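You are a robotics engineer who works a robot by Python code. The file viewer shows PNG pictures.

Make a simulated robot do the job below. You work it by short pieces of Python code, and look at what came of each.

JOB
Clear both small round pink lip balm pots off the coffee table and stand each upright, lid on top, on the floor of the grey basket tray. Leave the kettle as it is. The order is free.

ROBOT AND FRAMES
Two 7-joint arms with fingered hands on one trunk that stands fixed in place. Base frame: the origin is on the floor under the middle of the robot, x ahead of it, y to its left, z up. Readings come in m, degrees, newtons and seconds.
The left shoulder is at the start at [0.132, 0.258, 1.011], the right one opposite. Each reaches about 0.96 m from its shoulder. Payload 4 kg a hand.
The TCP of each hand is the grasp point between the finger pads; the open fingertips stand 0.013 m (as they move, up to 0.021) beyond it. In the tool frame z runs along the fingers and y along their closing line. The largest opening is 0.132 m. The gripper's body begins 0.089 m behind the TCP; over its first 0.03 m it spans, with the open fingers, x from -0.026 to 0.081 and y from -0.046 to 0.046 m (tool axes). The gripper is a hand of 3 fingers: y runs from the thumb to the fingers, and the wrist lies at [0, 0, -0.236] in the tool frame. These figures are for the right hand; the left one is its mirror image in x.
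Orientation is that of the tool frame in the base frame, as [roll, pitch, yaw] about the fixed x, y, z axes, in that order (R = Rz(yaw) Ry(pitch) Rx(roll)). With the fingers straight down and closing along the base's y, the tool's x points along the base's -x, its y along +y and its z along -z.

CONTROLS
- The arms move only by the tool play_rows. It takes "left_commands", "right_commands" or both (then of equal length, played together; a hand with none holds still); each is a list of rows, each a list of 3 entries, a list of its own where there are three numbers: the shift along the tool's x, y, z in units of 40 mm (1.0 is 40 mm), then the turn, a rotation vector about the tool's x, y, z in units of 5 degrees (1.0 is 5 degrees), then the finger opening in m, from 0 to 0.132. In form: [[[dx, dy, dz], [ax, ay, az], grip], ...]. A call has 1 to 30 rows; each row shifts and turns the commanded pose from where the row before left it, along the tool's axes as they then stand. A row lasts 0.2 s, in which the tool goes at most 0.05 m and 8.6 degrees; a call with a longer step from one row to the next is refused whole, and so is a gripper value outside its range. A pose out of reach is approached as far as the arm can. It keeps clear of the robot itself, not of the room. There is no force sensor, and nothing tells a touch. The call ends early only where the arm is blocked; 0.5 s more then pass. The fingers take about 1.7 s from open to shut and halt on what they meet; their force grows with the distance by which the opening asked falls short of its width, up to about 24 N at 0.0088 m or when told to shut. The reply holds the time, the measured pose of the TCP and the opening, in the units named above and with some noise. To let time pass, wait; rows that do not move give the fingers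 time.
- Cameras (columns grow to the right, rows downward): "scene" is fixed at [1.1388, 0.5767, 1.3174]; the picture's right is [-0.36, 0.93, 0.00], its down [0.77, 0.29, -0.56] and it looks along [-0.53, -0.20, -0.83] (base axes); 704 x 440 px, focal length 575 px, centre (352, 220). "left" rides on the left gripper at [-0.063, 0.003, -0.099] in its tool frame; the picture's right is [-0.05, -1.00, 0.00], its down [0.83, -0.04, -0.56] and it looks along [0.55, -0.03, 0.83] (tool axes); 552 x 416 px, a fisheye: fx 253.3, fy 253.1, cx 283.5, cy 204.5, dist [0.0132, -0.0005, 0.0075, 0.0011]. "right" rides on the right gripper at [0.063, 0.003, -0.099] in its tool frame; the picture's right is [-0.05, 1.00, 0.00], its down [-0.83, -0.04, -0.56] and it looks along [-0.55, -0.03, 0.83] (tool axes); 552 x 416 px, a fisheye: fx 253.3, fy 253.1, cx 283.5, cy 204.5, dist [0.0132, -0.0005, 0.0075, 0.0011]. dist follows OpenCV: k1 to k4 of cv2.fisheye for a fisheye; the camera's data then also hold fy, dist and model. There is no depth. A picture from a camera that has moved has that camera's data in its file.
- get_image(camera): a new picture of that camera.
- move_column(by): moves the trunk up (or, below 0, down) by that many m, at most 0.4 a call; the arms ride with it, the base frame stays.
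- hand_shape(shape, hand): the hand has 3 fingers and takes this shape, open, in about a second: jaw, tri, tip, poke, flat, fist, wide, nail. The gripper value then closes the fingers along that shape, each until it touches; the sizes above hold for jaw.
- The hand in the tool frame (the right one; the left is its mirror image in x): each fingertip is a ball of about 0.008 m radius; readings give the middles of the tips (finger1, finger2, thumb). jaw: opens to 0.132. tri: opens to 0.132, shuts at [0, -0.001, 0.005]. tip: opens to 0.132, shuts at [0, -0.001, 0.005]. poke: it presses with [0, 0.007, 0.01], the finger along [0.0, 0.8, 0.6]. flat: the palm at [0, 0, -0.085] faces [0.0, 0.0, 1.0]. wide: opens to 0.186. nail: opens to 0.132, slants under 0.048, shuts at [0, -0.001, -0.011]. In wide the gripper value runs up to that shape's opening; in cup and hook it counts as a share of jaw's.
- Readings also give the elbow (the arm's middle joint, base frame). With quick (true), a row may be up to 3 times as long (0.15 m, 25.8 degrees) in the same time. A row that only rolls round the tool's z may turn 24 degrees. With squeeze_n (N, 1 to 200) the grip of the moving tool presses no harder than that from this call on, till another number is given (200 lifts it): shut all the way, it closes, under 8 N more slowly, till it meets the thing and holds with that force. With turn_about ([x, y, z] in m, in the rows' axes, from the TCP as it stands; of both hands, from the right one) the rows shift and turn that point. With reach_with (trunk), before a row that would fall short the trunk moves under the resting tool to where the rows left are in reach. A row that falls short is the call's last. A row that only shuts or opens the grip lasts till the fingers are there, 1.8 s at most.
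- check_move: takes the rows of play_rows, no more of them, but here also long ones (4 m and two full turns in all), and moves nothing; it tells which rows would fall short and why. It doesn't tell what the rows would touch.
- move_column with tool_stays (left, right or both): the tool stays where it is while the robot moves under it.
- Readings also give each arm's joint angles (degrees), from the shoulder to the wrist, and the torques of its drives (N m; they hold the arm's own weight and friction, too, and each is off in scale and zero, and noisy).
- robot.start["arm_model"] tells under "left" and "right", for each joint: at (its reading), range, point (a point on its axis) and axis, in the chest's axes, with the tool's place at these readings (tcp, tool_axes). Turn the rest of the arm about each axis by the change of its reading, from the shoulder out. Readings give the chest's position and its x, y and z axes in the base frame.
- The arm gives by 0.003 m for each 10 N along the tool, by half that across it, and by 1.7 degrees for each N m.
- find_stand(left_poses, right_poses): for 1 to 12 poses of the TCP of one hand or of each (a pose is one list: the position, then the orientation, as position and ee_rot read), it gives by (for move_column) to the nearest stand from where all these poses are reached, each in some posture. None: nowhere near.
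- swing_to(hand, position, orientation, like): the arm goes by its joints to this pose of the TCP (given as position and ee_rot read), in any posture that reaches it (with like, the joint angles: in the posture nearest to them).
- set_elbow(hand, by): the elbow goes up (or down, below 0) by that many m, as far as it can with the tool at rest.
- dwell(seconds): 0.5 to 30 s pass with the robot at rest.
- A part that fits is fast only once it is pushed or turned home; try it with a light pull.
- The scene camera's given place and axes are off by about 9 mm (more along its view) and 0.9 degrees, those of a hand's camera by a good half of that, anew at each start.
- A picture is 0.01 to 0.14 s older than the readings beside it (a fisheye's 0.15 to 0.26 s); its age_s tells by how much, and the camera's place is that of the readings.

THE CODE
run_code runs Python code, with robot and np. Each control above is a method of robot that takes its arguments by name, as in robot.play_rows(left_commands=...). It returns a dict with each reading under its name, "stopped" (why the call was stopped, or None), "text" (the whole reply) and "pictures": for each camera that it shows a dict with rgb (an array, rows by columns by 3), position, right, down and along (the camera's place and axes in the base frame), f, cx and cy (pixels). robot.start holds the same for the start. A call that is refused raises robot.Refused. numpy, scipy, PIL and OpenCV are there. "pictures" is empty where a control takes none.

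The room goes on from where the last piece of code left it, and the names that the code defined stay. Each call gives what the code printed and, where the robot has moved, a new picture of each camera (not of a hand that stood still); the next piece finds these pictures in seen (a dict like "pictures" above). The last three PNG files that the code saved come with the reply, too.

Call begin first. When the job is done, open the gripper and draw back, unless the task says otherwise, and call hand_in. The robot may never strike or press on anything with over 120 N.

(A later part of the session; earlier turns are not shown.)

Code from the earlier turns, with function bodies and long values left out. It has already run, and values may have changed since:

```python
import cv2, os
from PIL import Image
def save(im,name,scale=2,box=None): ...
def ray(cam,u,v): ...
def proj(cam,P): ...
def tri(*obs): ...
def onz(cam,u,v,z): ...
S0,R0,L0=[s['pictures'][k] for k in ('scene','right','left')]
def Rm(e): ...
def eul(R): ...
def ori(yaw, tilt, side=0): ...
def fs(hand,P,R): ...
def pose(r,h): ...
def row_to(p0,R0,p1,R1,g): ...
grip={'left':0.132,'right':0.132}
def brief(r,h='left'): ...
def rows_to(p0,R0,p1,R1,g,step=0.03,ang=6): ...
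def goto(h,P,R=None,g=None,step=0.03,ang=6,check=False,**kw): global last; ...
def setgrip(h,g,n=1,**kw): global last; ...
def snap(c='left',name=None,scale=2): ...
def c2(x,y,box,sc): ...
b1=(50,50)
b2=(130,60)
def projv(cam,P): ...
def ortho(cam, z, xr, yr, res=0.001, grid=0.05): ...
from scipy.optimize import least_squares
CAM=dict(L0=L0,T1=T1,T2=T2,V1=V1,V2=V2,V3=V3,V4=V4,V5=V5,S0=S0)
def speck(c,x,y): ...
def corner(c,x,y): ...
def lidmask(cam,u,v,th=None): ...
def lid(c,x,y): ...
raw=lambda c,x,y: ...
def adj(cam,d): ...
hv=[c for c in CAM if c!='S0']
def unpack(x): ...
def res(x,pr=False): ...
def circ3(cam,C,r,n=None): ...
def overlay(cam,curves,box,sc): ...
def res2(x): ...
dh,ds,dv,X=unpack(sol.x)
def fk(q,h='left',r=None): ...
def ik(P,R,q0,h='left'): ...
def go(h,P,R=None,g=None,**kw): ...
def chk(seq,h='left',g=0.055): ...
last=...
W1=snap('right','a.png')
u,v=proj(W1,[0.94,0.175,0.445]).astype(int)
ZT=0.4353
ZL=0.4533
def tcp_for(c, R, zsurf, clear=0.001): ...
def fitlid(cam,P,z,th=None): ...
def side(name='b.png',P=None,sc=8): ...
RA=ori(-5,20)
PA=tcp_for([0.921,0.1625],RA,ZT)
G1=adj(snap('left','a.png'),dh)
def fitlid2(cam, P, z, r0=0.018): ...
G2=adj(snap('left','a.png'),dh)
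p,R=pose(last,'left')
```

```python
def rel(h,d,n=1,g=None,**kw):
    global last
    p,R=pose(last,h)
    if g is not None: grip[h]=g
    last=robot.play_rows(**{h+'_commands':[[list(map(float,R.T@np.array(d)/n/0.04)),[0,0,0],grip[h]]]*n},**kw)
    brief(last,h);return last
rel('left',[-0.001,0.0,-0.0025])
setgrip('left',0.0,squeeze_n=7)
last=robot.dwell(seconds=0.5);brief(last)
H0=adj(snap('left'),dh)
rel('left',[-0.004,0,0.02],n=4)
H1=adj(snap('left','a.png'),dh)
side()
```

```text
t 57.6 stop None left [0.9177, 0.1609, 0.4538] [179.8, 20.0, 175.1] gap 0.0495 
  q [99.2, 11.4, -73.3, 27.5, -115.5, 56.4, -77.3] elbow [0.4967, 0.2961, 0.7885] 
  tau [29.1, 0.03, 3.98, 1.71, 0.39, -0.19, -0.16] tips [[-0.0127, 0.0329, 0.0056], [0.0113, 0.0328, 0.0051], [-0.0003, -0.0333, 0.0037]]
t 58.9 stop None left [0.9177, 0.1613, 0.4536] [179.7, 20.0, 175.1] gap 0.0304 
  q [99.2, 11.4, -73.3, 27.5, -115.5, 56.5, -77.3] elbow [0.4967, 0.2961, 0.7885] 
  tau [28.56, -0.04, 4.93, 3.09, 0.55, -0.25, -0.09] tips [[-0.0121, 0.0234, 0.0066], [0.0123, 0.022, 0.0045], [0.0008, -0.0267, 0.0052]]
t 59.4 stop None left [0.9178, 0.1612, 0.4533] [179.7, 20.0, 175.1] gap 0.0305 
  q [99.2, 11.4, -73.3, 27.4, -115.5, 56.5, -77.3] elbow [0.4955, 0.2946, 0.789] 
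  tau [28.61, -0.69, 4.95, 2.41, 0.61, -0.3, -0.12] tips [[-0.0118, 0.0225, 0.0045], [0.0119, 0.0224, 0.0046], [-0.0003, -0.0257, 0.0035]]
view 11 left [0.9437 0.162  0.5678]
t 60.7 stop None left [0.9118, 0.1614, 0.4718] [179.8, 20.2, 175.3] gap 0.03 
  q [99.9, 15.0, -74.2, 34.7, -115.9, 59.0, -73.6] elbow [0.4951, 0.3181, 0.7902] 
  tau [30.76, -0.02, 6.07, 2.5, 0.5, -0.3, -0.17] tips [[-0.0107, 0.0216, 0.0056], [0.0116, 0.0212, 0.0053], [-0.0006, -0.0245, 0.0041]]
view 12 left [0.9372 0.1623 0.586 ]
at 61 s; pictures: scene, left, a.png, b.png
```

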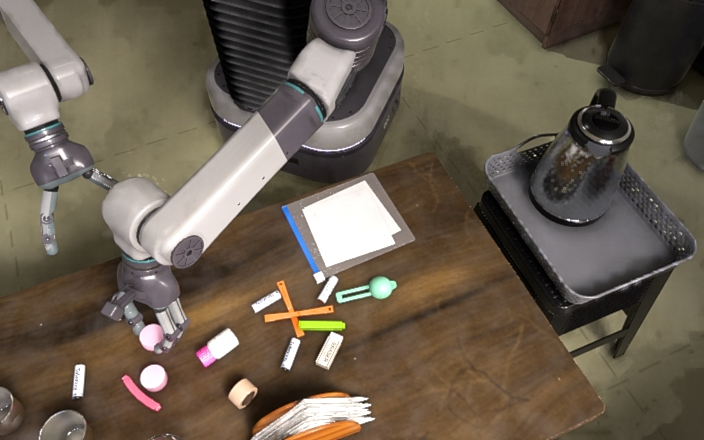

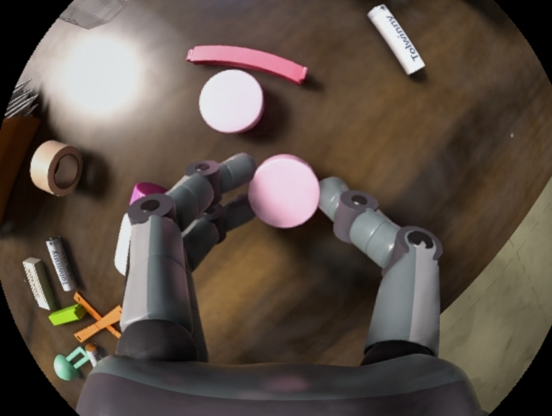

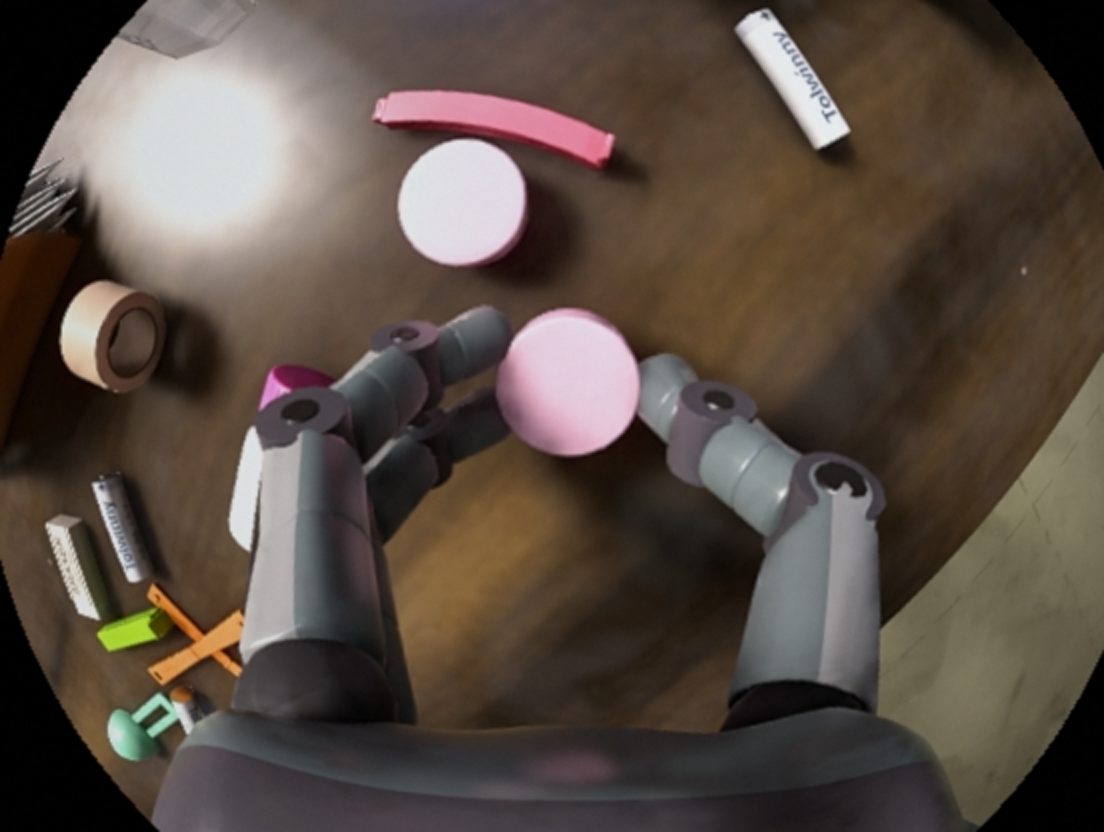

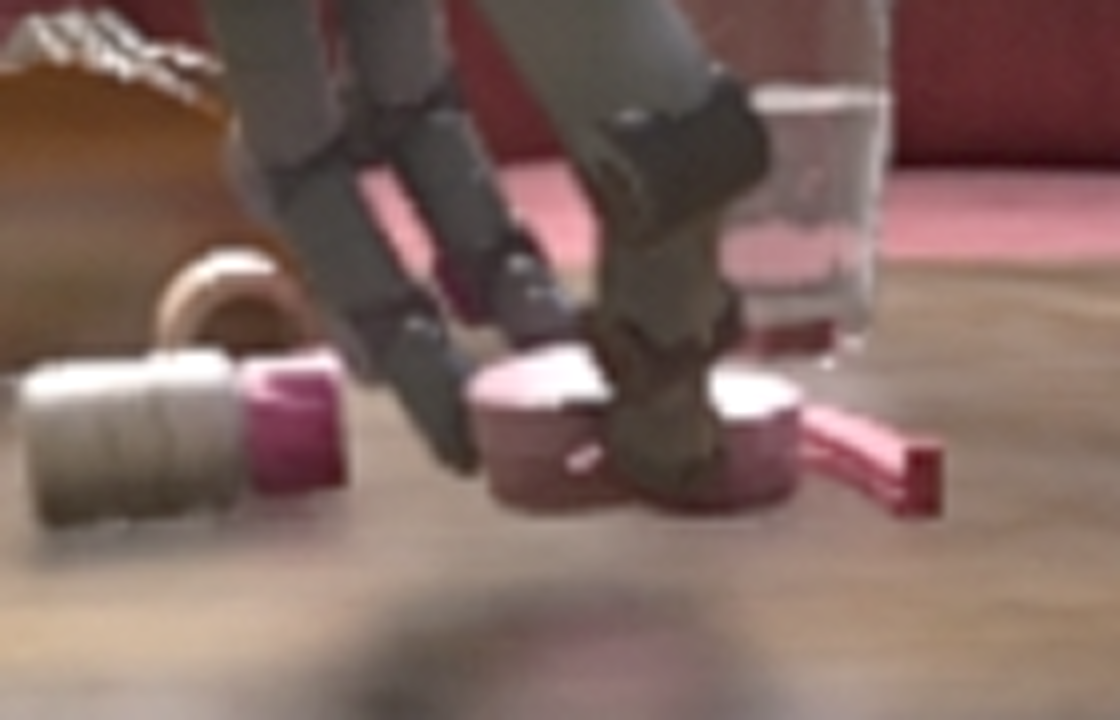

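```python
go('left',[0.82,0.14,0.472],RA,step=0.012)
last=robot.dwell(seconds=2);brief(last)
H2=adj(snap('left'),dh)
def crops(L,name='a.png',box=(215,125,355,255),sc=3):
    save(np.hstack([c['rgb'][box[1]:box[3],box[0]:box[2]] for c in L]),name,sc)
crops([H0,H1,H2])
side(sc=7)
```

```text
t 62.7 stop None left [0.8201, 0.1408, 0.474] [-180.0, 19.8, 175.0] gap 0.03 
  q [97.2, 28.9, -79.0, 66.9, -120.7, 64.3, -54.0] elbow [0.4633, 0.3936, 0.7844] 
  tau [27.32, 0.41, 9.26, 2.31, 0.42, -0.34, -0.18] tips [[-0.0107, 0.0216, 0.0056], [0.0116, 0.0212, 0.0053], [-0.0006, -0.0245, 0.0041]]
t 64.7 stop None left [0.8203, 0.1405, 0.474] [-179.9, 19.7, 174.9] gap 0.03 
  q [97.3, 28.8, -78.9, 66.7, -120.6, 64.3, -54.1] elbow [0.4633, 0.3936, 0.7844] 
  tau [27.6, 0.98, 9.52, 2.25, 0.36, -0.43, -0.1] tips [[-0.0107, 0.0216, 0.0056], [0.0116, 0.0212, 0.0053], [-0.0006, -0.0245, 0.0041]]
view 13 left [0.8468 0.1396 0.5873]
at 65 s; pictures: scene, left, a.png, b.png
```

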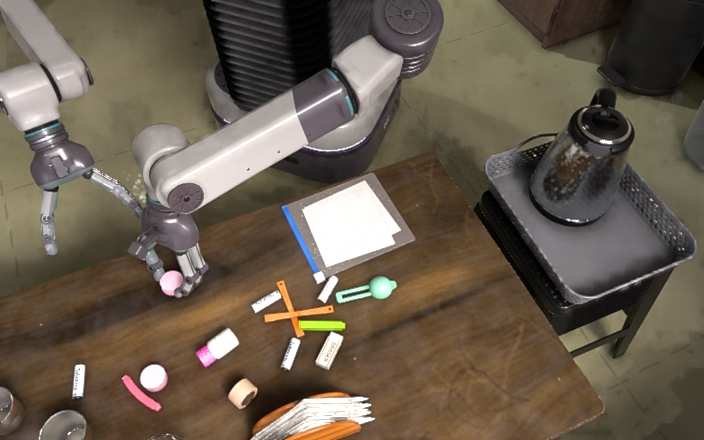

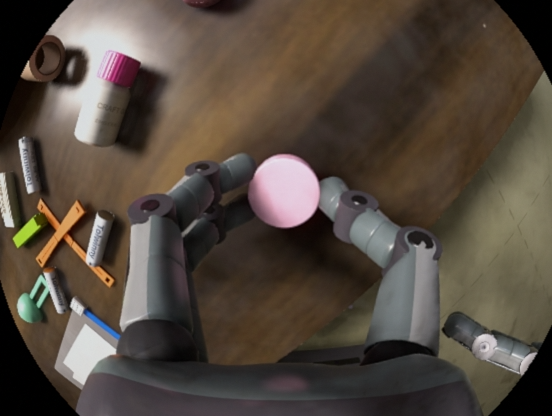

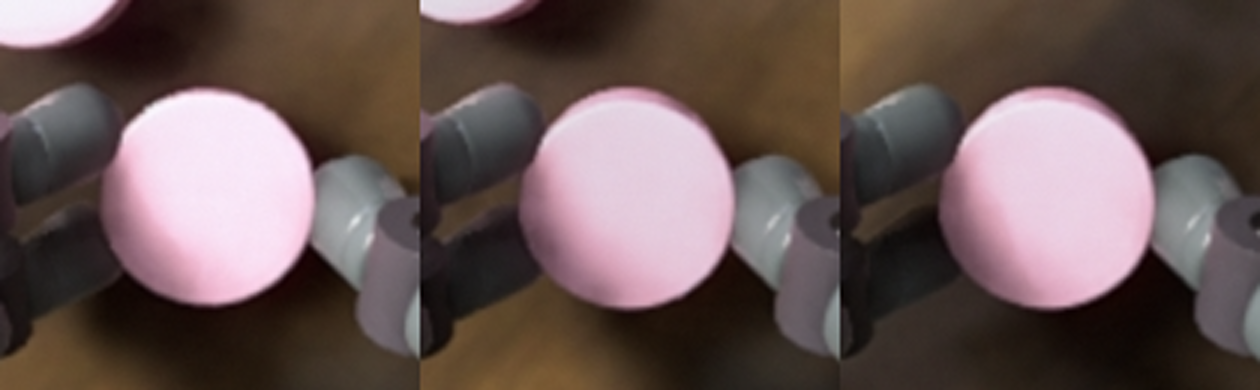

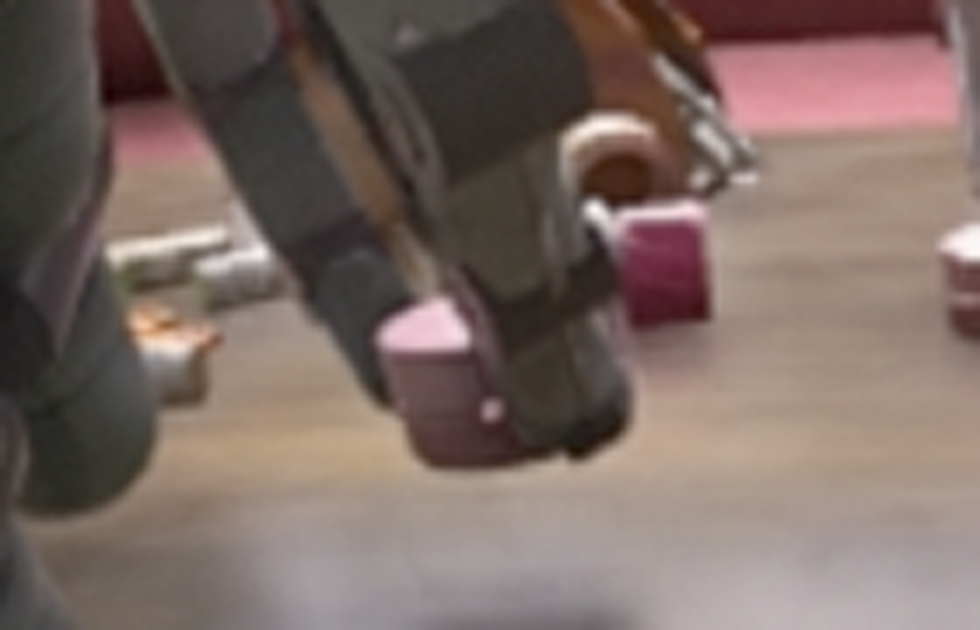

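```python
go('right',[0.79,-0.06,0.50],ori(58,38))
R10=ori(-5,10)
go('left',[0.82,0.14,0.466],R10,step=0.01,ang=3)
side('c.png',sc=7)
go('left',[0.82,0.14,0.4545],R10,step=0.004)
H3=adj(snap('left'),dh)
crops([H0,H2,H3])
side(sc=7)
```

```text
t 65.6 stop None right [0.7902, -0.0601, 0.5014] [179.9, 38.3, -122.1] gap 0.1321 
  q [90.8, 37.7, -82.0, 94.6, 65.5, -42.6, -91.0] elbow [0.4299, -0.4406, 0.7626] 
  tau [26.01, 3.59, 9.78, 4.1, -1.18, 0.23, 0.07] tips [[0.012, 0.0742, 0.0048], [-0.0119, 0.0738, 0.0044], [-0.0001, -0.0749, 0.0044]]
t 66.7 stop None left [0.8204, 0.1376, 0.4666] [-179.9, 10.1, 174.9] gap 0.03 
  q [98.1, 22.8, -77.6, 54.9, -114.0, 70.9, -62.4] elbow [0.4813, 0.3598, 0.7837] 
  tau [29.66, 0.67, 8.35, 2.44, 0.39, -0.25, -0.17] tips [[-0.0107, 0.0216, 0.0056], [0.0116, 0.0212, 0.0053], [-0.0006, -0.0245, 0.0041]]
t 67.9 stop None left [0.8194, 0.1382, 0.4539] [-179.9, 10.1, 174.8] gap 0.03 
  q [97.3, 22.4, -77.8, 53.5, -114.3, 69.6, -63.1] elbow [0.4798, 0.3567, 0.7781] 
  tau [29.72, 1.01, 7.89, 2.12, 0.48, -0.32, -0.16] tips [[-0.0107, 0.0216, 0.0056], [0.0116, 0.0212, 0.0053], [-0.0006, -0.0245, 0.0041]]
view 14 left [0.8644 0.1398 0.5612]
at 68 s; pictures: scene, right, left, c.png, a.png, b.png
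```

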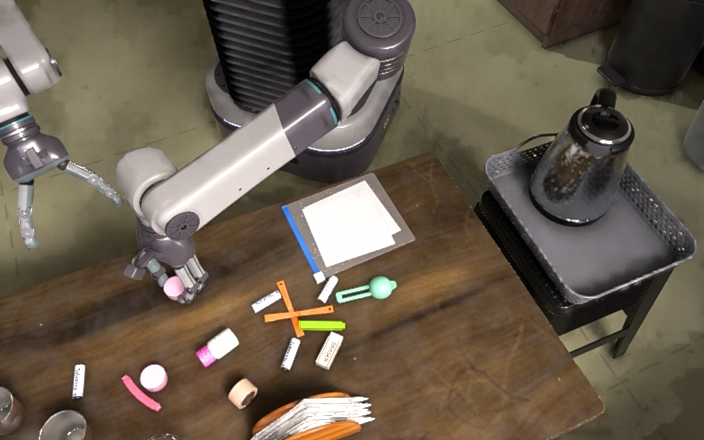

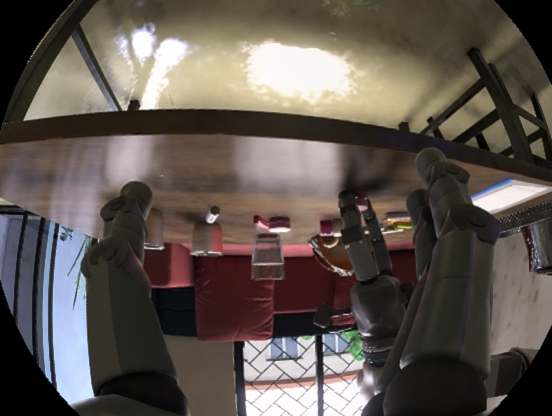

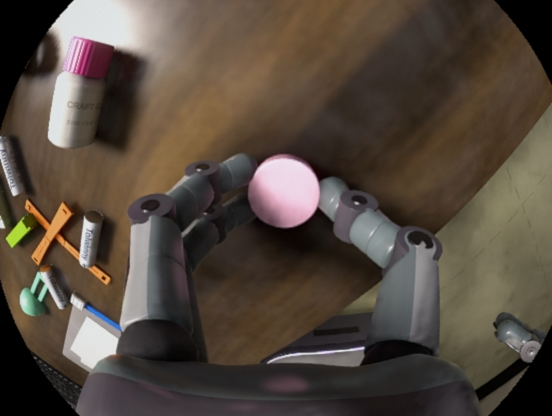

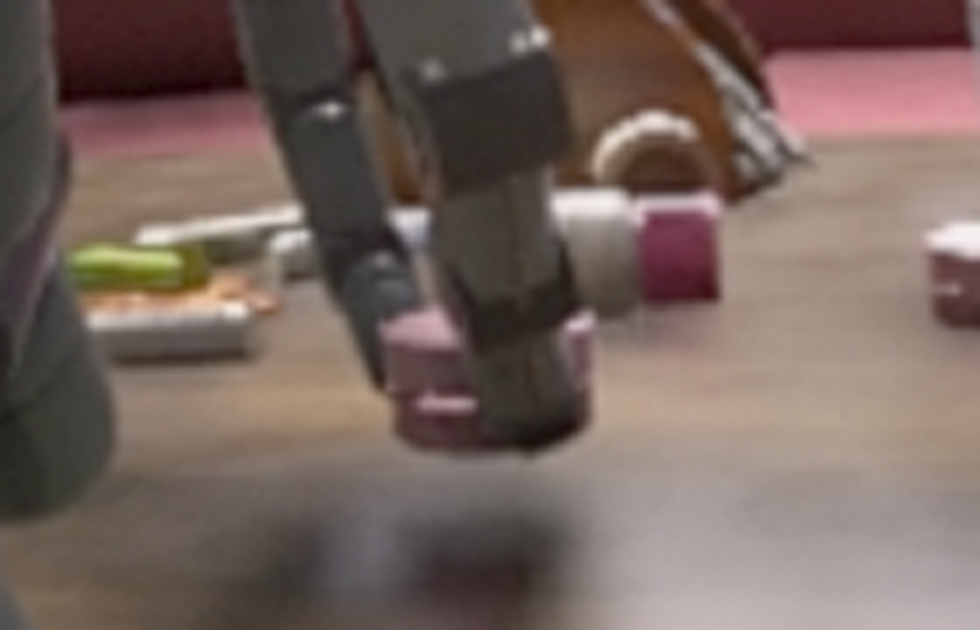

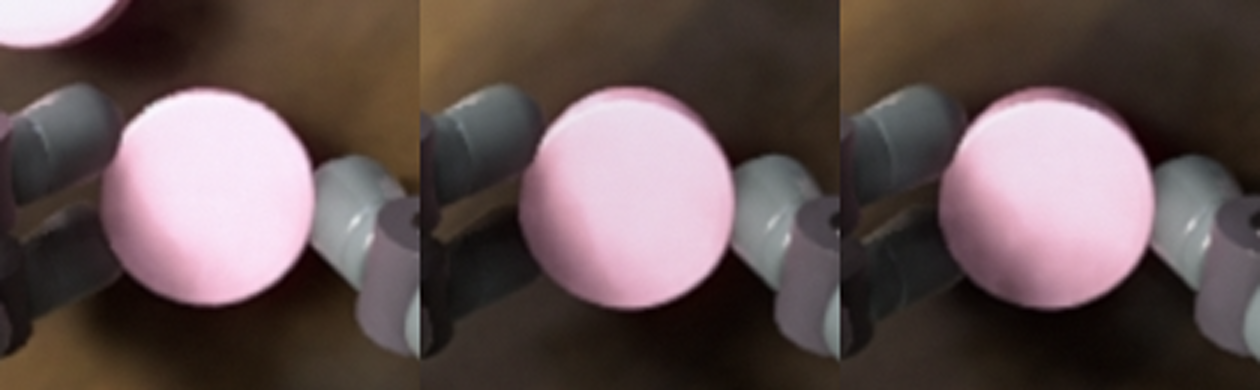

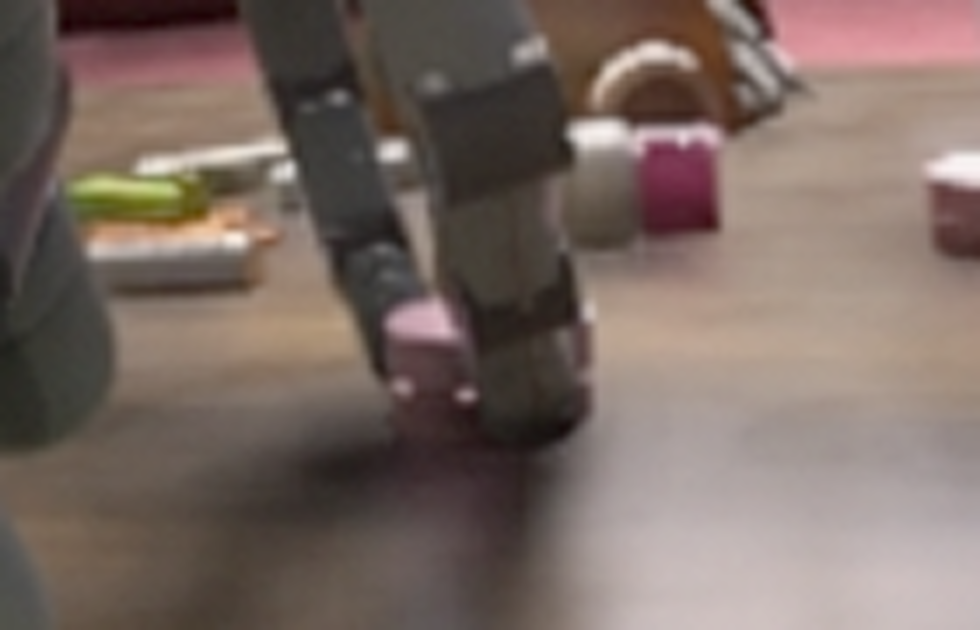

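```python
rel('left',[0,0,-0.0015])
setgrip('left',0.055)
rel('left',[0,0,0.004])
H4=adj(snap('left'),dh);print(fitlid2(H4,[0.82,0.139],ZL))
C={c:adj(adj(CAM[c],dh),dv[i]) for i,c in enumerate(hv)};C['S0']=adj(S0,ds)
for nm,a,b in (('floor far left',(432,182),(415,318)),('floor far right',(903,320),(893,650)),('rim L',(372,113),(385,245)),('rim R',(932,245),(966,615))):
    print(nm,tri((C['T1'],*c2(*a,b1,4)),(C['T2'],*c2(*b,b2,4))))
print('kettle lid',tri((C['S0'],605,120),(C['L0'],76,244),(C['V1'],32,314),(C['T1'],82,249)))
print('spout',tri((C['S0'],598,157),(C['T2'],226,327),(C['L0'],65,201)))
print('handle',tri((C['S0'],605,93),(C['T1'],55,278),(C['T2'],97,337)))
for z in (0.40,0.41):
    Image.fromarray(np.vstack([np.hstack([ortho(C[c],z,(0.25,0.65),(0.54,0.98),0.0007) for c in cs]) for cs in (('T1','T2'),('L0','S0'))])).save('z%d.png'%(z*100))
```

```text
t 68.2 stop None left [0.8192, 0.1383, 0.4534] [-179.9, 10.2, 174.8] gap 0.0301 
  q [97.2, 22.4, -77.8, 53.6, -114.3, 69.5, -63.1] elbow [0.4798, 0.3567, 0.7781] 
  tau [28.25, 1.09, 7.86, 2.44, 0.28, -0.26, -0.09] tips [[-0.0107, 0.0216, 0.0056], [0.0116, 0.0212, 0.0053], [-0.0006, -0.0245, 0.0041]]
t 69.6 stop None left [0.8197, 0.1395, 0.4527] [-179.9, 10.2, 174.9] gap 0.0543 
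  q [97.2, 22.3, -77.8, 53.4, -114.3, 69.5, -63.1] elbow [0.4798, 0.3567, 0.7781] 
  tau [28.88, 0.75, 8.1, 2.07, 0.46, -0.28, -0.13] tips [[-0.0115, 0.0349, 0.0051], [0.0116, 0.0341, 0.0049], [0.0, -0.0361, 0.0037]]
t 70.3 stop None left [0.8216, 0.1393, 0.4548] [-179.9, 10.2, 174.9] gap 0.0543 
  q [97.4, 22.5, -77.7, 53.6, -114.2, 69.7, -63.1] elbow [0.4801, 0.3578, 0.7809] 
  tau [29.19, 1.1, 8.06, 3.05, 0.41, -0.19, -0.14] tips [[-0.0115, 0.0349, 0.0051], [0.0116, 0.0341, 0.0049], [0.0, -0.0361, 0.0037]]
view 15 left [0.8641 0.1389 0.5638]
(array([0.8195, 0.14  , 0.0183]), np.float64(8e-05))
floor far left (array([0.4435, 0.917 , 0.4241]), [0.001, 0.001])
floor far right (array([0.5866, 0.7599, 0.4326]), [0.0003, 0.0003])
rim L (array([0.4445, 0.9326, 0.4706]), [0.001, 0.001])
rim R (array([0.6045, 0.7723, 0.467 ]), [0.0001, 0.0001])
kettle lid (array([0.3633, 0.7193, 0.6191]), [0.004, 0.0062, 0.001, 0.0041])
spout (array([0.4202, 0.7252, 0.5962]), [0.0019, 0.0015, 0.0018])
handle (array([0.2517, 0.718 , 0.5844]), [0.0018, 0.0018, 0.001])
at 70 s; pictures: scene, left, z40.png, z41.png
```

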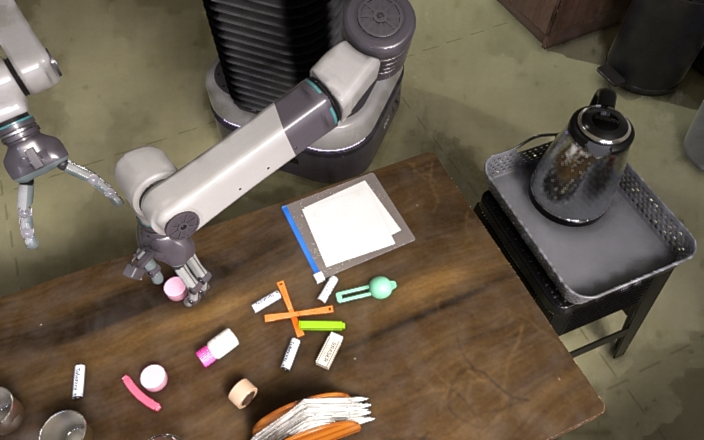

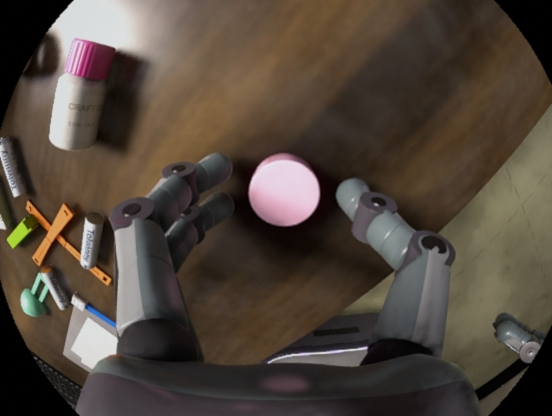

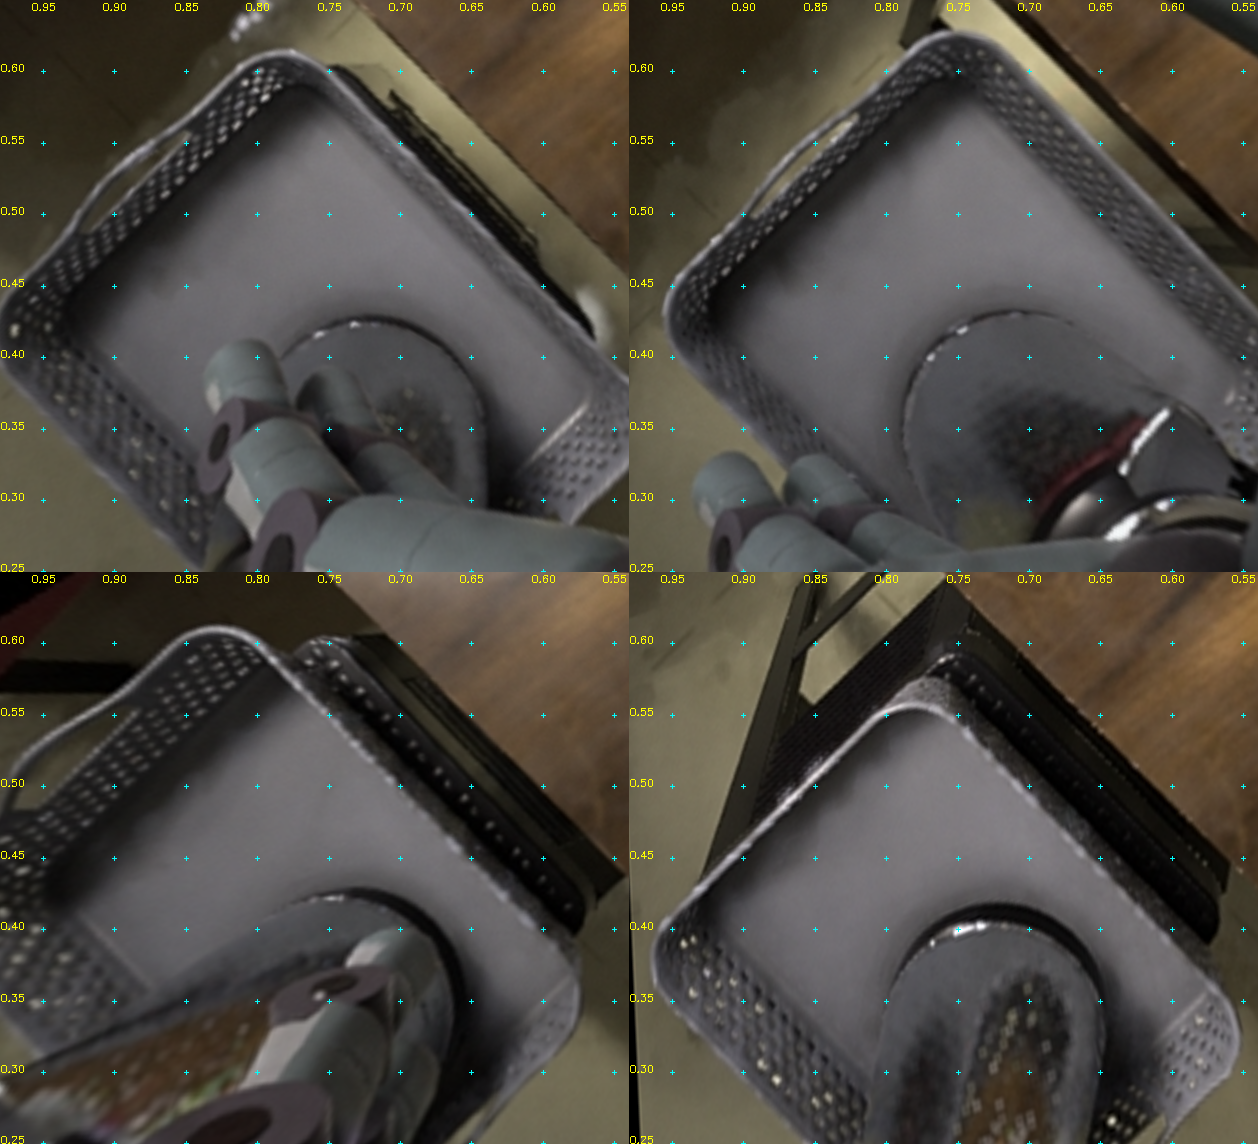

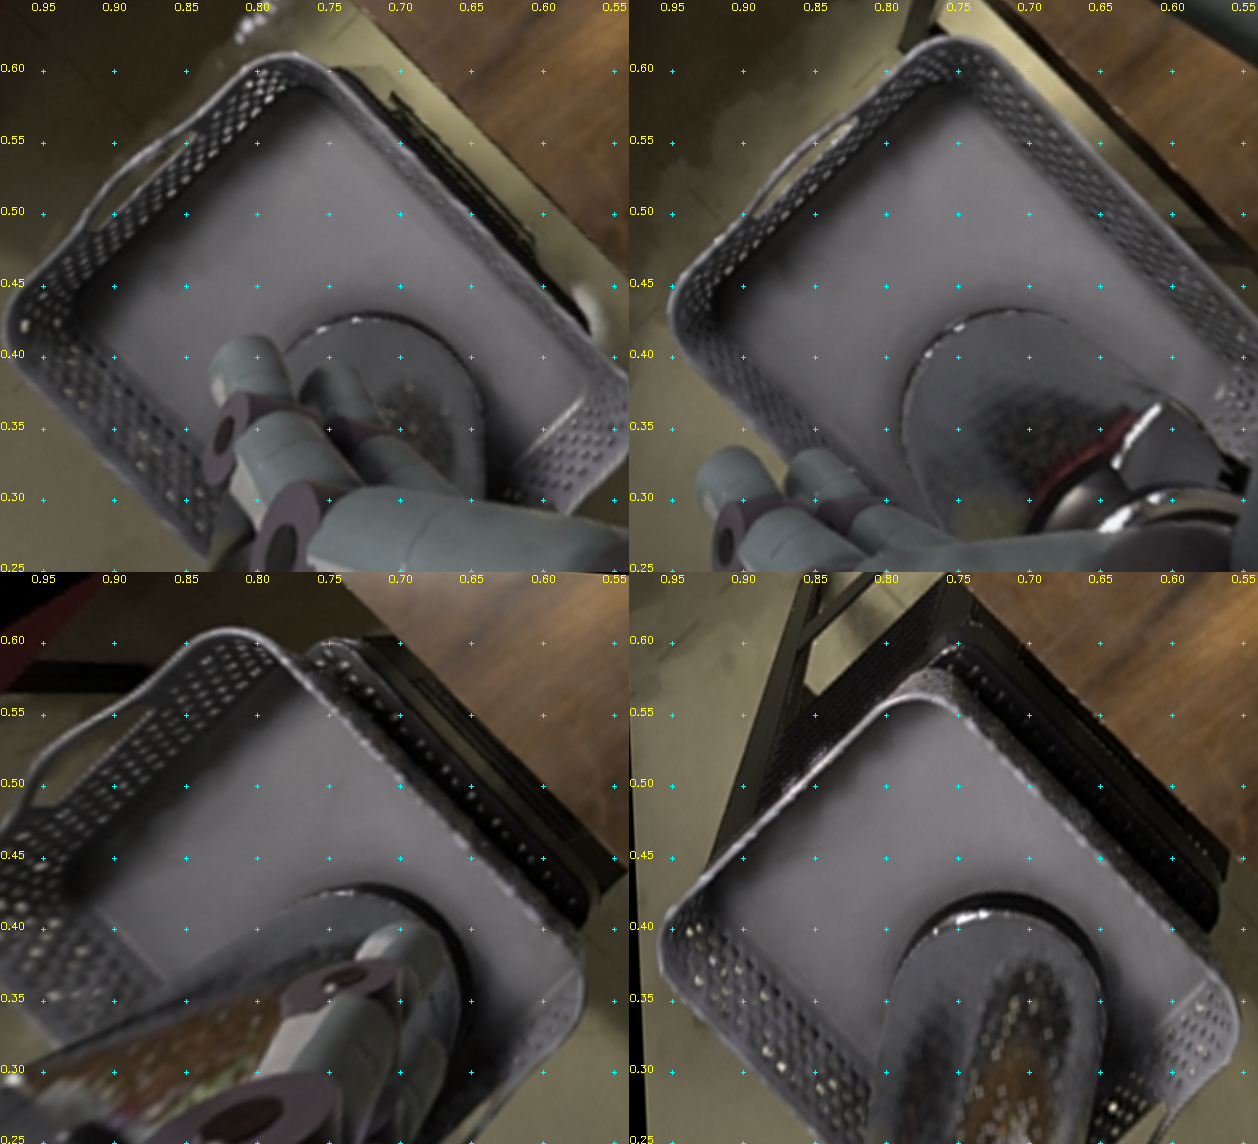

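```python
KC=np.array([0.357,0.718])
def kdist(P):
    # distance to a cone model of the kettle, plus spout and handle
    zs=np.linspace(0.42,0.62,21);rs=np.linspace(0.08,0.056,21)
    r=np.linalg.norm(P[:2]-KC)
    d=np.min(np.hypot(np.maximum(r-rs,0),P[2]-zs))
    return min(d,np.linalg.norm(P-[0.42,0.725,0.6]),np.linalg.norm(P-[0.265,0.718,0.59])-0.015)
def clear(q):
    p,R,pts=fk(q)
    seg=lambda a,b:min(kdist(a+(b-a)*t) for t in np.linspace(0,1,25))
    return dict(fore=round(min(seg(pts[3],pts[4]),seg(pts[4],pts[5])),3),hand=round(seg(pts[5],p),3),elbow=pts[3].round(3).tolist(),wrist=pts[5].round(3).tolist())
for P in ([0.456,0.838,0.43],[0.506,0.781,0.43]):
  for R_ in (ori(45,0),ori(45,8)):
    for q0 in ([90,70,-80,50,-110,70,-20],[80,80,-65,50,-100,70,-20],[60,100,-50,50,-80,70,-20],[90,60,-50,50,-140,70,-20],[110,80,-120,50,-80,70,-20]):
        q,e=ik(np.array(P),R_,np.array(q0,float));print(P,q.round(0),round(e,1),clear(q))
```

```text
[0.456, 0.838, 0.43] [  62.   79.  -72.   33.  -59.   61. -101.] 0.0 {'fore': np.float64(0.088), 'hand': np.float64(0.076), 'elbow': [0.236, 0.584, 0.833], 'wrist': [0.456, 0.838, 0.666]}
[0.456, 0.838, 0.43] [  57.   79.  -62.   33.  -64.   62. -100.] 0.0 {'fore': np.float64(0.087), 'hand': np.float64(0.076), 'elbow': [0.234, 0.583, 0.828], 'wrist': [0.456, 0.838, 0.666]}
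[0.456, 0.838, 0.43] [  50.   77.  -49.   33.  -70.   64. -100.] 0.0 {'fore': np.float64(0.085), 'hand': np.float64(0.076), 'elbow': [0.231, 0.582, 0.82], 'wrist': [0.456, 0.838, 0.666]}
[0.456, 0.838, 0.43] [  49.   77.  -48.   33.  -71.   64. -100.] 0.0 {'fore': np.float64(0.085), 'hand': np.float64(0.076), 'elbow': [0.231, 0.582, 0.82], 'wrist': [0.456, 0.838, 0.666]}
[0.456, 0.838, 0.43] [  89.   80. -113.   35.  -43.   57. -103.] 0.0 {'fore': np.float64(0.093), 'hand': np.float64(0.076), 'elbow': [0.247, 0.585, 0.85], 'wrist': [0.456, 0.838, 0.666]}
[0.456, 0.838, 0.43] [ 69.  87. -88.  48. -51.  45. -98.] 0.0 {'fore': np.float64(0.075), 'hand': np.float64(0.073), 'elbow': [0.21, 0.594, 0.87], 'wrist': [0.433, 0.815, 0.664]}
[0.456, 0.838, 0.43] [ 57.  87. -75.  48. -53.  46. -98.] 0.0 {'fore': np.float64(0.075), 'hand': np.float64(0.073), 'elbow': [0.208, 0.593, 0.867], 'wrist': [0.433, 0.815, 0.664]}
[0.456, 0.838, 0.43] [ 42.  86. -57.  47. -56.  47. -97.] 0.0 {'fore': np.float64(0.075), 'hand': np.float64(0.073), 'elbow': [0.205, 0.593, 0.863], 'wrist': [0.433, 0.815, 0.664]}
[0.456, 0.838, 0.43] [ 50.  87. -67.  48. -54.  46. -97.] 0.0 {'fore': np.float64(0.075), 'hand': np.float64(0.073), 'elbow': [0.207, 0.593, 0.866], 'wrist': [0.433, 0.815, 0.664]}
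[0.456, 0.838, 0.43] [  99.   87. -121.   48.  -47.   44.  -99.] 0.0 {'fore': np.float64(0.076), 'hand': np.float64(0.073), 'elbow': [0.215, 0.594, 0.875], 'wrist': [0.433, 0.815, 0.664]}
[0.506, 0.781, 0.43] [ 71.  80. -76.  45. -68.  60. -88.] 0.0 {'fore': np.float64(0.092), 'hand': np.float64(0.082), 'elbow': [0.241, 0.586, 0.844], 'wrist': [0.506, 0.781, 0.666]}
[0.506, 0.781, 0.43] [ 62.  80. -64.  45. -72.  61. -87.] 0.0 {'fore': np.float64(0.091), 'hand': np.float64(0.082), 'elbow': [0.237, 0.585, 0.838], 'wrist': [0.506, 0.781, 0.666]}
[0.506, 0.781, 0.43] [ 54.  79. -52.  44. -76.  63. -87.] 0.0 {'fore': np.float64(0.088), 'hand': np.float64(0.082), 'elbow': [0.233, 0.584, 0.83], 'wrist': [0.506, 0.781, 0.666]}
[0.506, 0.781, 0.43] [ 52.  78. -48.  44. -78.  63. -87.] 0.0 {'fore': np.float64(0.088), 'hand': np.float64(0.082), 'elbow': [0.232, 0.583, 0.827], 'wrist': [0.506, 0.781, 0.666]}
[0.506, 0.781, 0.43] [  99.   80. -115.   46.  -56.   56.  -90.] 0.0 {'fore': np.float64(0.097), 'hand': np.float64(0.082), 'elbow': [0.253, 0.586, 0.863], 'wrist': [0.506, 0.781, 0.666]}
[0.506, 0.781, 0.43] [ 75.  86. -86.  56. -67.  47. -83.] 0.0 {'fore': np.float64(0.08), 'hand': np.float64(0.079), 'elbow': [0.218, 0.593, 0.871], 'wrist': [0.483, 0.758, 0.664]}
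[0.506, 0.781, 0.43] [ 63.  86. -73.  56. -68.  47. -82.] 0.0 {'fore': np.float64(0.079), 'hand': np.float64(0.079), 'elbow': [0.215, 0.593, 0.868], 'wrist': [0.483, 0.758, 0.664]}
[0.506, 0.781, 0.43] [ 48.  86. -56.  56. -71.  48. -82.] 0.0 {'fore': np.float64(0.078), 'hand': np.float64(0.079), 'elbow': [0.212, 0.593, 0.863], 'wrist': [0.483, 0.758, 0.664]}
[0.506, 0.781, 0.43] [ 56.  86. -65.  56. -69.  48. -82.] 0.0 {'fore': np.float64(0.079), 'hand': np.float64(0.079), 'elbow': [0.214, 0.593, 0.866], 'wrist': [0.483, 0.758, 0.664]}
[0.506, 0.781, 0.43] [ 105.   86. -119.   56.  -62.   45.  -84.] 0.0 {'fore': np.float64(0.08), 'hand': np.float64(0.079), 'elbow': [0.223, 0.593, 0.878], 'wrist': [0.483, 0.758, 0.664]}
at 70 s; pictures: none, as the robot has not moved
```

```python
RV=ori(-5,0);PV=tcp_for([0.8195,0.14],RV,ZT,0.0015);print(PV)
go('left',PV+[0,0,0.005],RV,step=0.01,ang=3)
G=adj(snap('left'),dh);c,_=fitlid2(G,[0.8195,0.14],ZL);print(c,_)
PV=tcp_for(c,RV,ZT,0.0015)
go('left',PV,RV,step=0.003)
G=adj(snap('left'),dh);print(fitlid2(G,[0.8195,0.14],ZL))
crops([G]);side(sc=7)
```

```text
[0.8193867  0.13870495 0.4498    ]
t 71.5 stop None left [0.8188, 0.139, 0.4554] [179.9, 0.0, 175.4] gap 0.0543 
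  q [99.3, 14.4, -76.3, 37.9, -109.5, 77.9, -71.6] elbow [0.492, 0.3114, 0.7853] 
  tau [30.63, 0.72, 5.78, 2.7, 0.38, -0.16, -0.15] tips [[-0.0115, 0.0349, 0.0051], [0.0116, 0.0341, 0.0049], [0.0, -0.0361, 0.0037]]
view 16 left [0.8809 0.1374 0.5545]
[0.8193 0.1403 0.0183] 9e-05
t 72.4 stop None left [0.8189, 0.1388, 0.4497] [179.9, -0.1, 174.9] gap 0.0543 
  q [99.0, 13.9, -76.4, 36.9, -109.6, 77.3, -72.5] elbow [0.4946, 0.3087, 0.785] 
  tau [30.44, 0.25, 5.91, 2.56, 0.43, -0.26, -0.19] tips [[-0.0115, 0.0349, 0.0051], [0.0116, 0.0341, 0.0049], [0.0, -0.0361, 0.0037]]
view 17 left [0.8814 0.1368 0.5493]
(array([0.8205, 0.1411, 0.0183]), np.float64(0.0001))
at 72 s; pictures: scene, left, a.png, b.png
```

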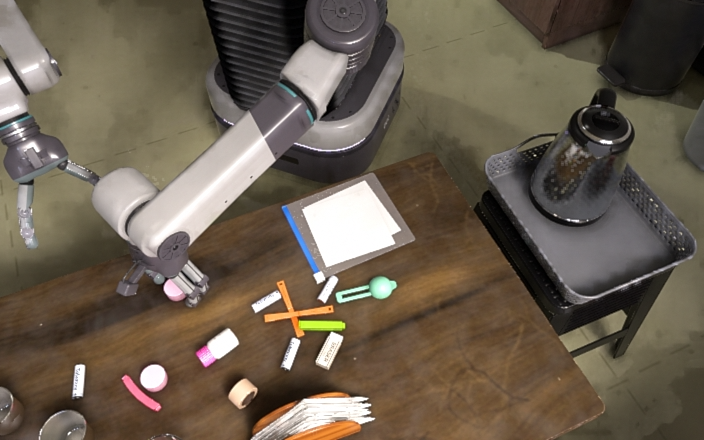

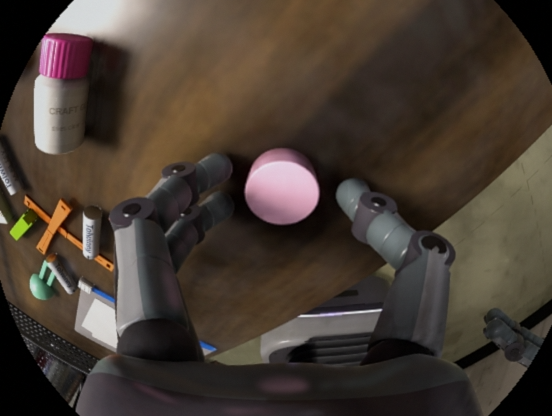

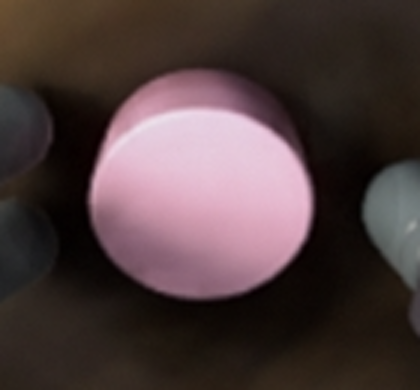

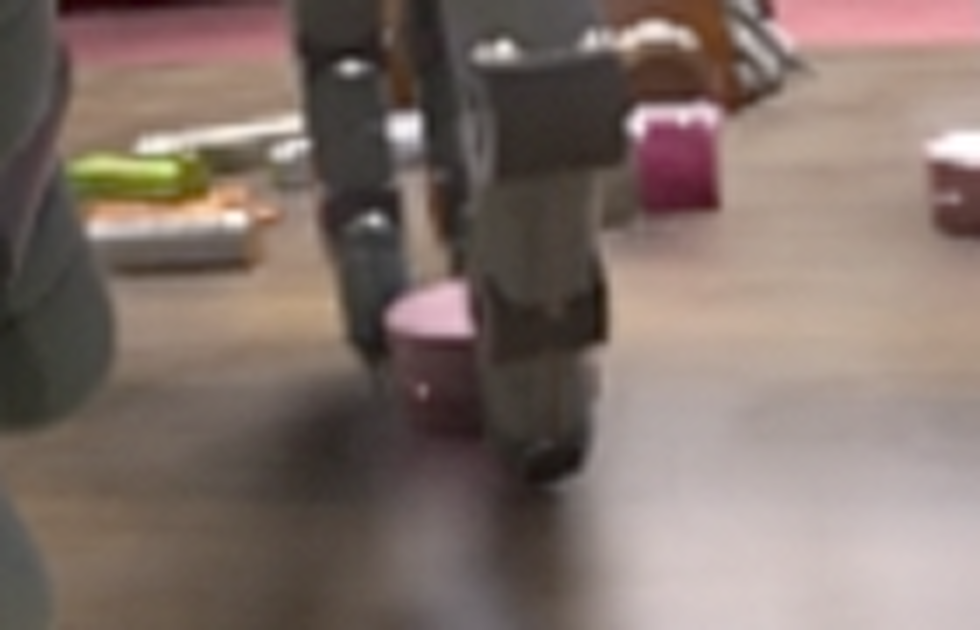

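```python
setgrip('left',0.0,squeeze_n=10)
last=robot.dwell(seconds=0.6);brief(last);zg=last['left_position'][2]
H0=adj(snap('left'),dh)
rel('left',[-0.003,0,0.02],n=4)
H1=adj(snap('left'),dh);side(sc=7)
go('left',[0.74,0.22,0.54],ori(0,0),step=0.02)
H2=adj(snap('left'),dh);crops([H0,H1,H2])
print(chk([([0.64,0.45,0.55],ori(20,0)),([0.58,0.68,0.55],ori(45,0)),([0.52,0.79,0.53],ori(45,0)),([0.456,0.838,0.50],ori(45,0)),([0.456,0.838,0.42],ori(45,0))]))
```

```text
t 73.9 stop None left [0.819, 0.1389, 0.4499] [179.9, -0.1, 174.9] gap 0.0282 
  q [99.0, 13.9, -76.4, 36.9, -109.6, 77.3, -72.5] elbow [0.4946, 0.3087, 0.785] 
  tau [29.71, 0.3, 6.25, 2.6, 0.52, -0.11, -0.19] tips [[-0.012, 0.0243, 0.0052], [0.0114, 0.0206, 0.0048], [-0.0001, -0.0245, 0.0046]]
t 74.5 stop None left [0.8189, 0.1389, 0.4497] [179.9, -0.1, 174.9] gap 0.0275 
  q [99.0, 13.9, -76.4, 36.9, -109.6, 77.3, -72.5] elbow [0.4946, 0.3087, 0.785] 
  tau [30.4, -0.38, 6.09, 2.15, 0.46, -0.21, -0.16] tips [[-0.0124, 0.023, 0.0058], [0.0114, 0.0206, 0.0048], [-0.0001, -0.023, 0.0036]]
view 18 left [0.8814 0.1368 0.5493]
t 75.6 stop None left [0.8146, 0.1402, 0.4703] [179.9, -0.1, 174.9] gap 0.0279 
  q [100.0, 16.1, -76.5, 41.5, -109.3, 79.3, -70.4] elbow [0.4933, 0.321, 0.7914] 
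  tau [30.23, -0.38, 6.54, 1.95, 0.5, -0.05, -0.19] tips [[-0.0123, 0.0231, 0.0043], [0.0114, 0.0206, 0.0048], [-0.0001, -0.023, 0.0036]]
view 19 left [0.8784 0.1366 0.5687]
t 77.5 stop None left [0.741, 0.2196, 0.5391] [-180.0, 0.0, -179.9] gap 0.0282 
  q [100.0, 39.7, -74.9, 74.6, -106.1, 86.5, -56.6] elbow [0.4397, 0.4514, 0.8091] 
  tau [26.23, 1.27, 9.0, 1.66, 0.58, -0.09, -0.14] tips [[-0.0123, 0.0231, 0.0043], [0.0114, 0.0206, 0.0048], [-0.0004, -0.0223, 0.0047]]
view 20 left [0.8037 0.2223 0.6359]
every row is in reach
at 78 s; pictures: scene, left, b.png, a.png
```

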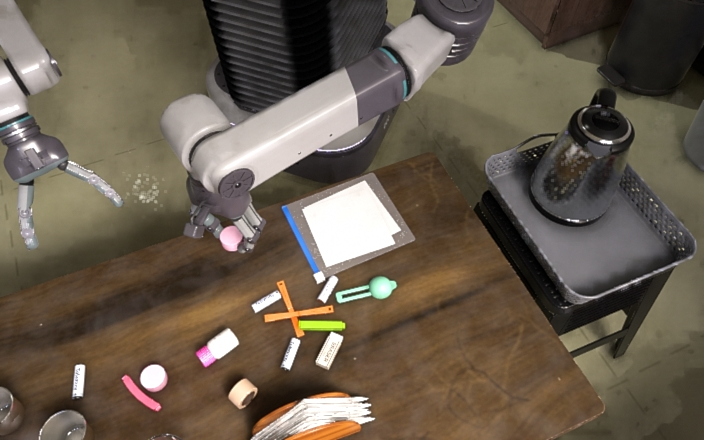

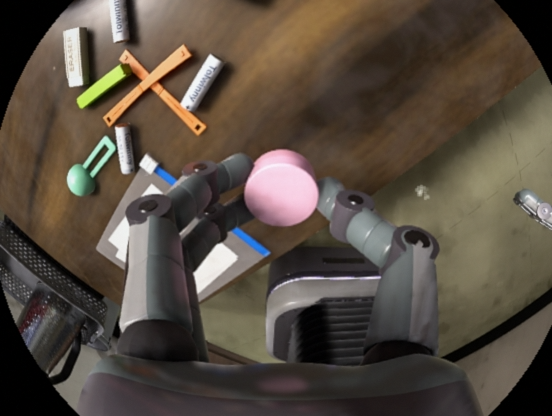

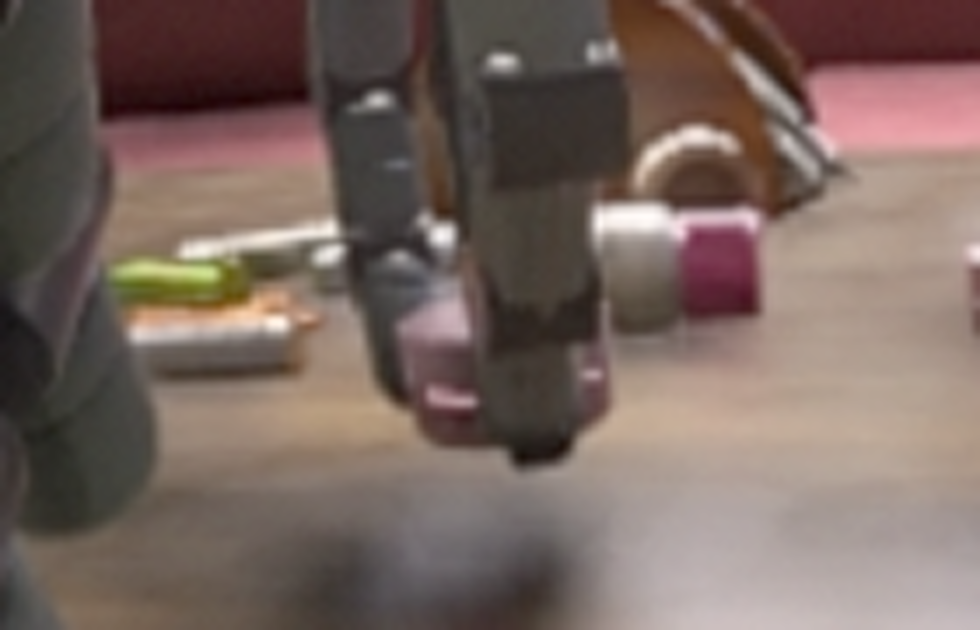

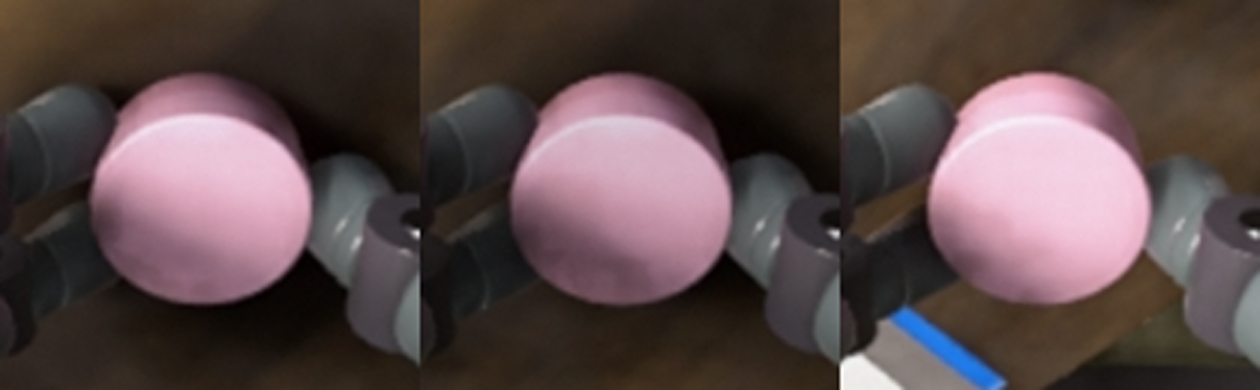

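```python
go('left',[0.65,0.45,0.55],ori(20,0),step=0.025);print(clear(last['left_joint angles']))
go('left',[0.60,0.66,0.55],ori(45,0),step=0.025);print(clear(last['left_joint angles']))
U1=adj(snap('left','a.png'),dh)
go('left',[0.53,0.78,0.53],ori(45,0),step=0.02);print(clear(last['left_joint angles']))
U2=adj(snap('left','b.png'),dh)
```

```text
t 80.0 stop None left [0.6489, 0.4495, 0.5515] [-179.7, -0.1, -160.2] gap 0.0282 
  q [91.6, 72.9, -69.4, 88.2, -98.1, 81.6, -55.9] elbow [0.2949, 0.5741, 0.8509] 
  tau [18.48, 5.34, 9.8, 0.72, 0.45, -0.11, -0.13] tips [[-0.0123, 0.0231, 0.0043], [0.0114, 0.0206, 0.0048], [-0.0004, -0.0223, 0.0047]]
{'fore': np.float64(0.234), 'hand': np.float64(0.33), 'elbow': [0.297, 0.572, 0.853], 'wrist': [0.645, 0.448, 0.795]}
t 82.3 stop None left [0.6001, 0.6613, 0.5507] [179.7, 0.2, -135.0] gap 0.0282 
  q [84.8, 84.1, -66.4, 69.1, -89.1, 76.6, -60.8] elbow [0.2385, 0.5929, 0.8786] 
  tau [13.82, 8.89, 9.63, -1.54, 0.48, -0.13, -0.17] tips [[-0.0123, 0.0231, 0.0043], [0.0114, 0.0206, 0.0048], [-0.0004, -0.0223, 0.0047]]
{'fore': np.float64(0.215), 'hand': np.float64(0.182), 'elbow': [0.238, 0.592, 0.879], 'wrist': [0.597, 0.659, 0.794]}
view 21 left [0.6428 0.7075 0.6497]
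t 84.1 stop None left [0.5302, 0.7816, 0.5299] [-179.9, -0.2, -134.9] gap 0.0282 
  q [77.2, 87.2, -67.8, 52.9, -77.8, 71.5, -81.8] elbow [0.2203, 0.5963, 0.8821] 
  tau [11.2, 11.52, 8.39, -2.8, 0.42, -0.12, -0.12] tips [[-0.0123, 0.0231, 0.0043], [0.0114, 0.0206, 0.0048], [-0.0004, -0.0223, 0.0047]]
{'fore': np.float64(0.182), 'hand': np.float64(0.113), 'elbow': [0.22, 0.596, 0.883], 'wrist': [0.526, 0.781, 0.771]}
view 22 left [0.5728 0.8285 0.627 ]
at 84 s; pictures: scene, left, a.png, b.png
```

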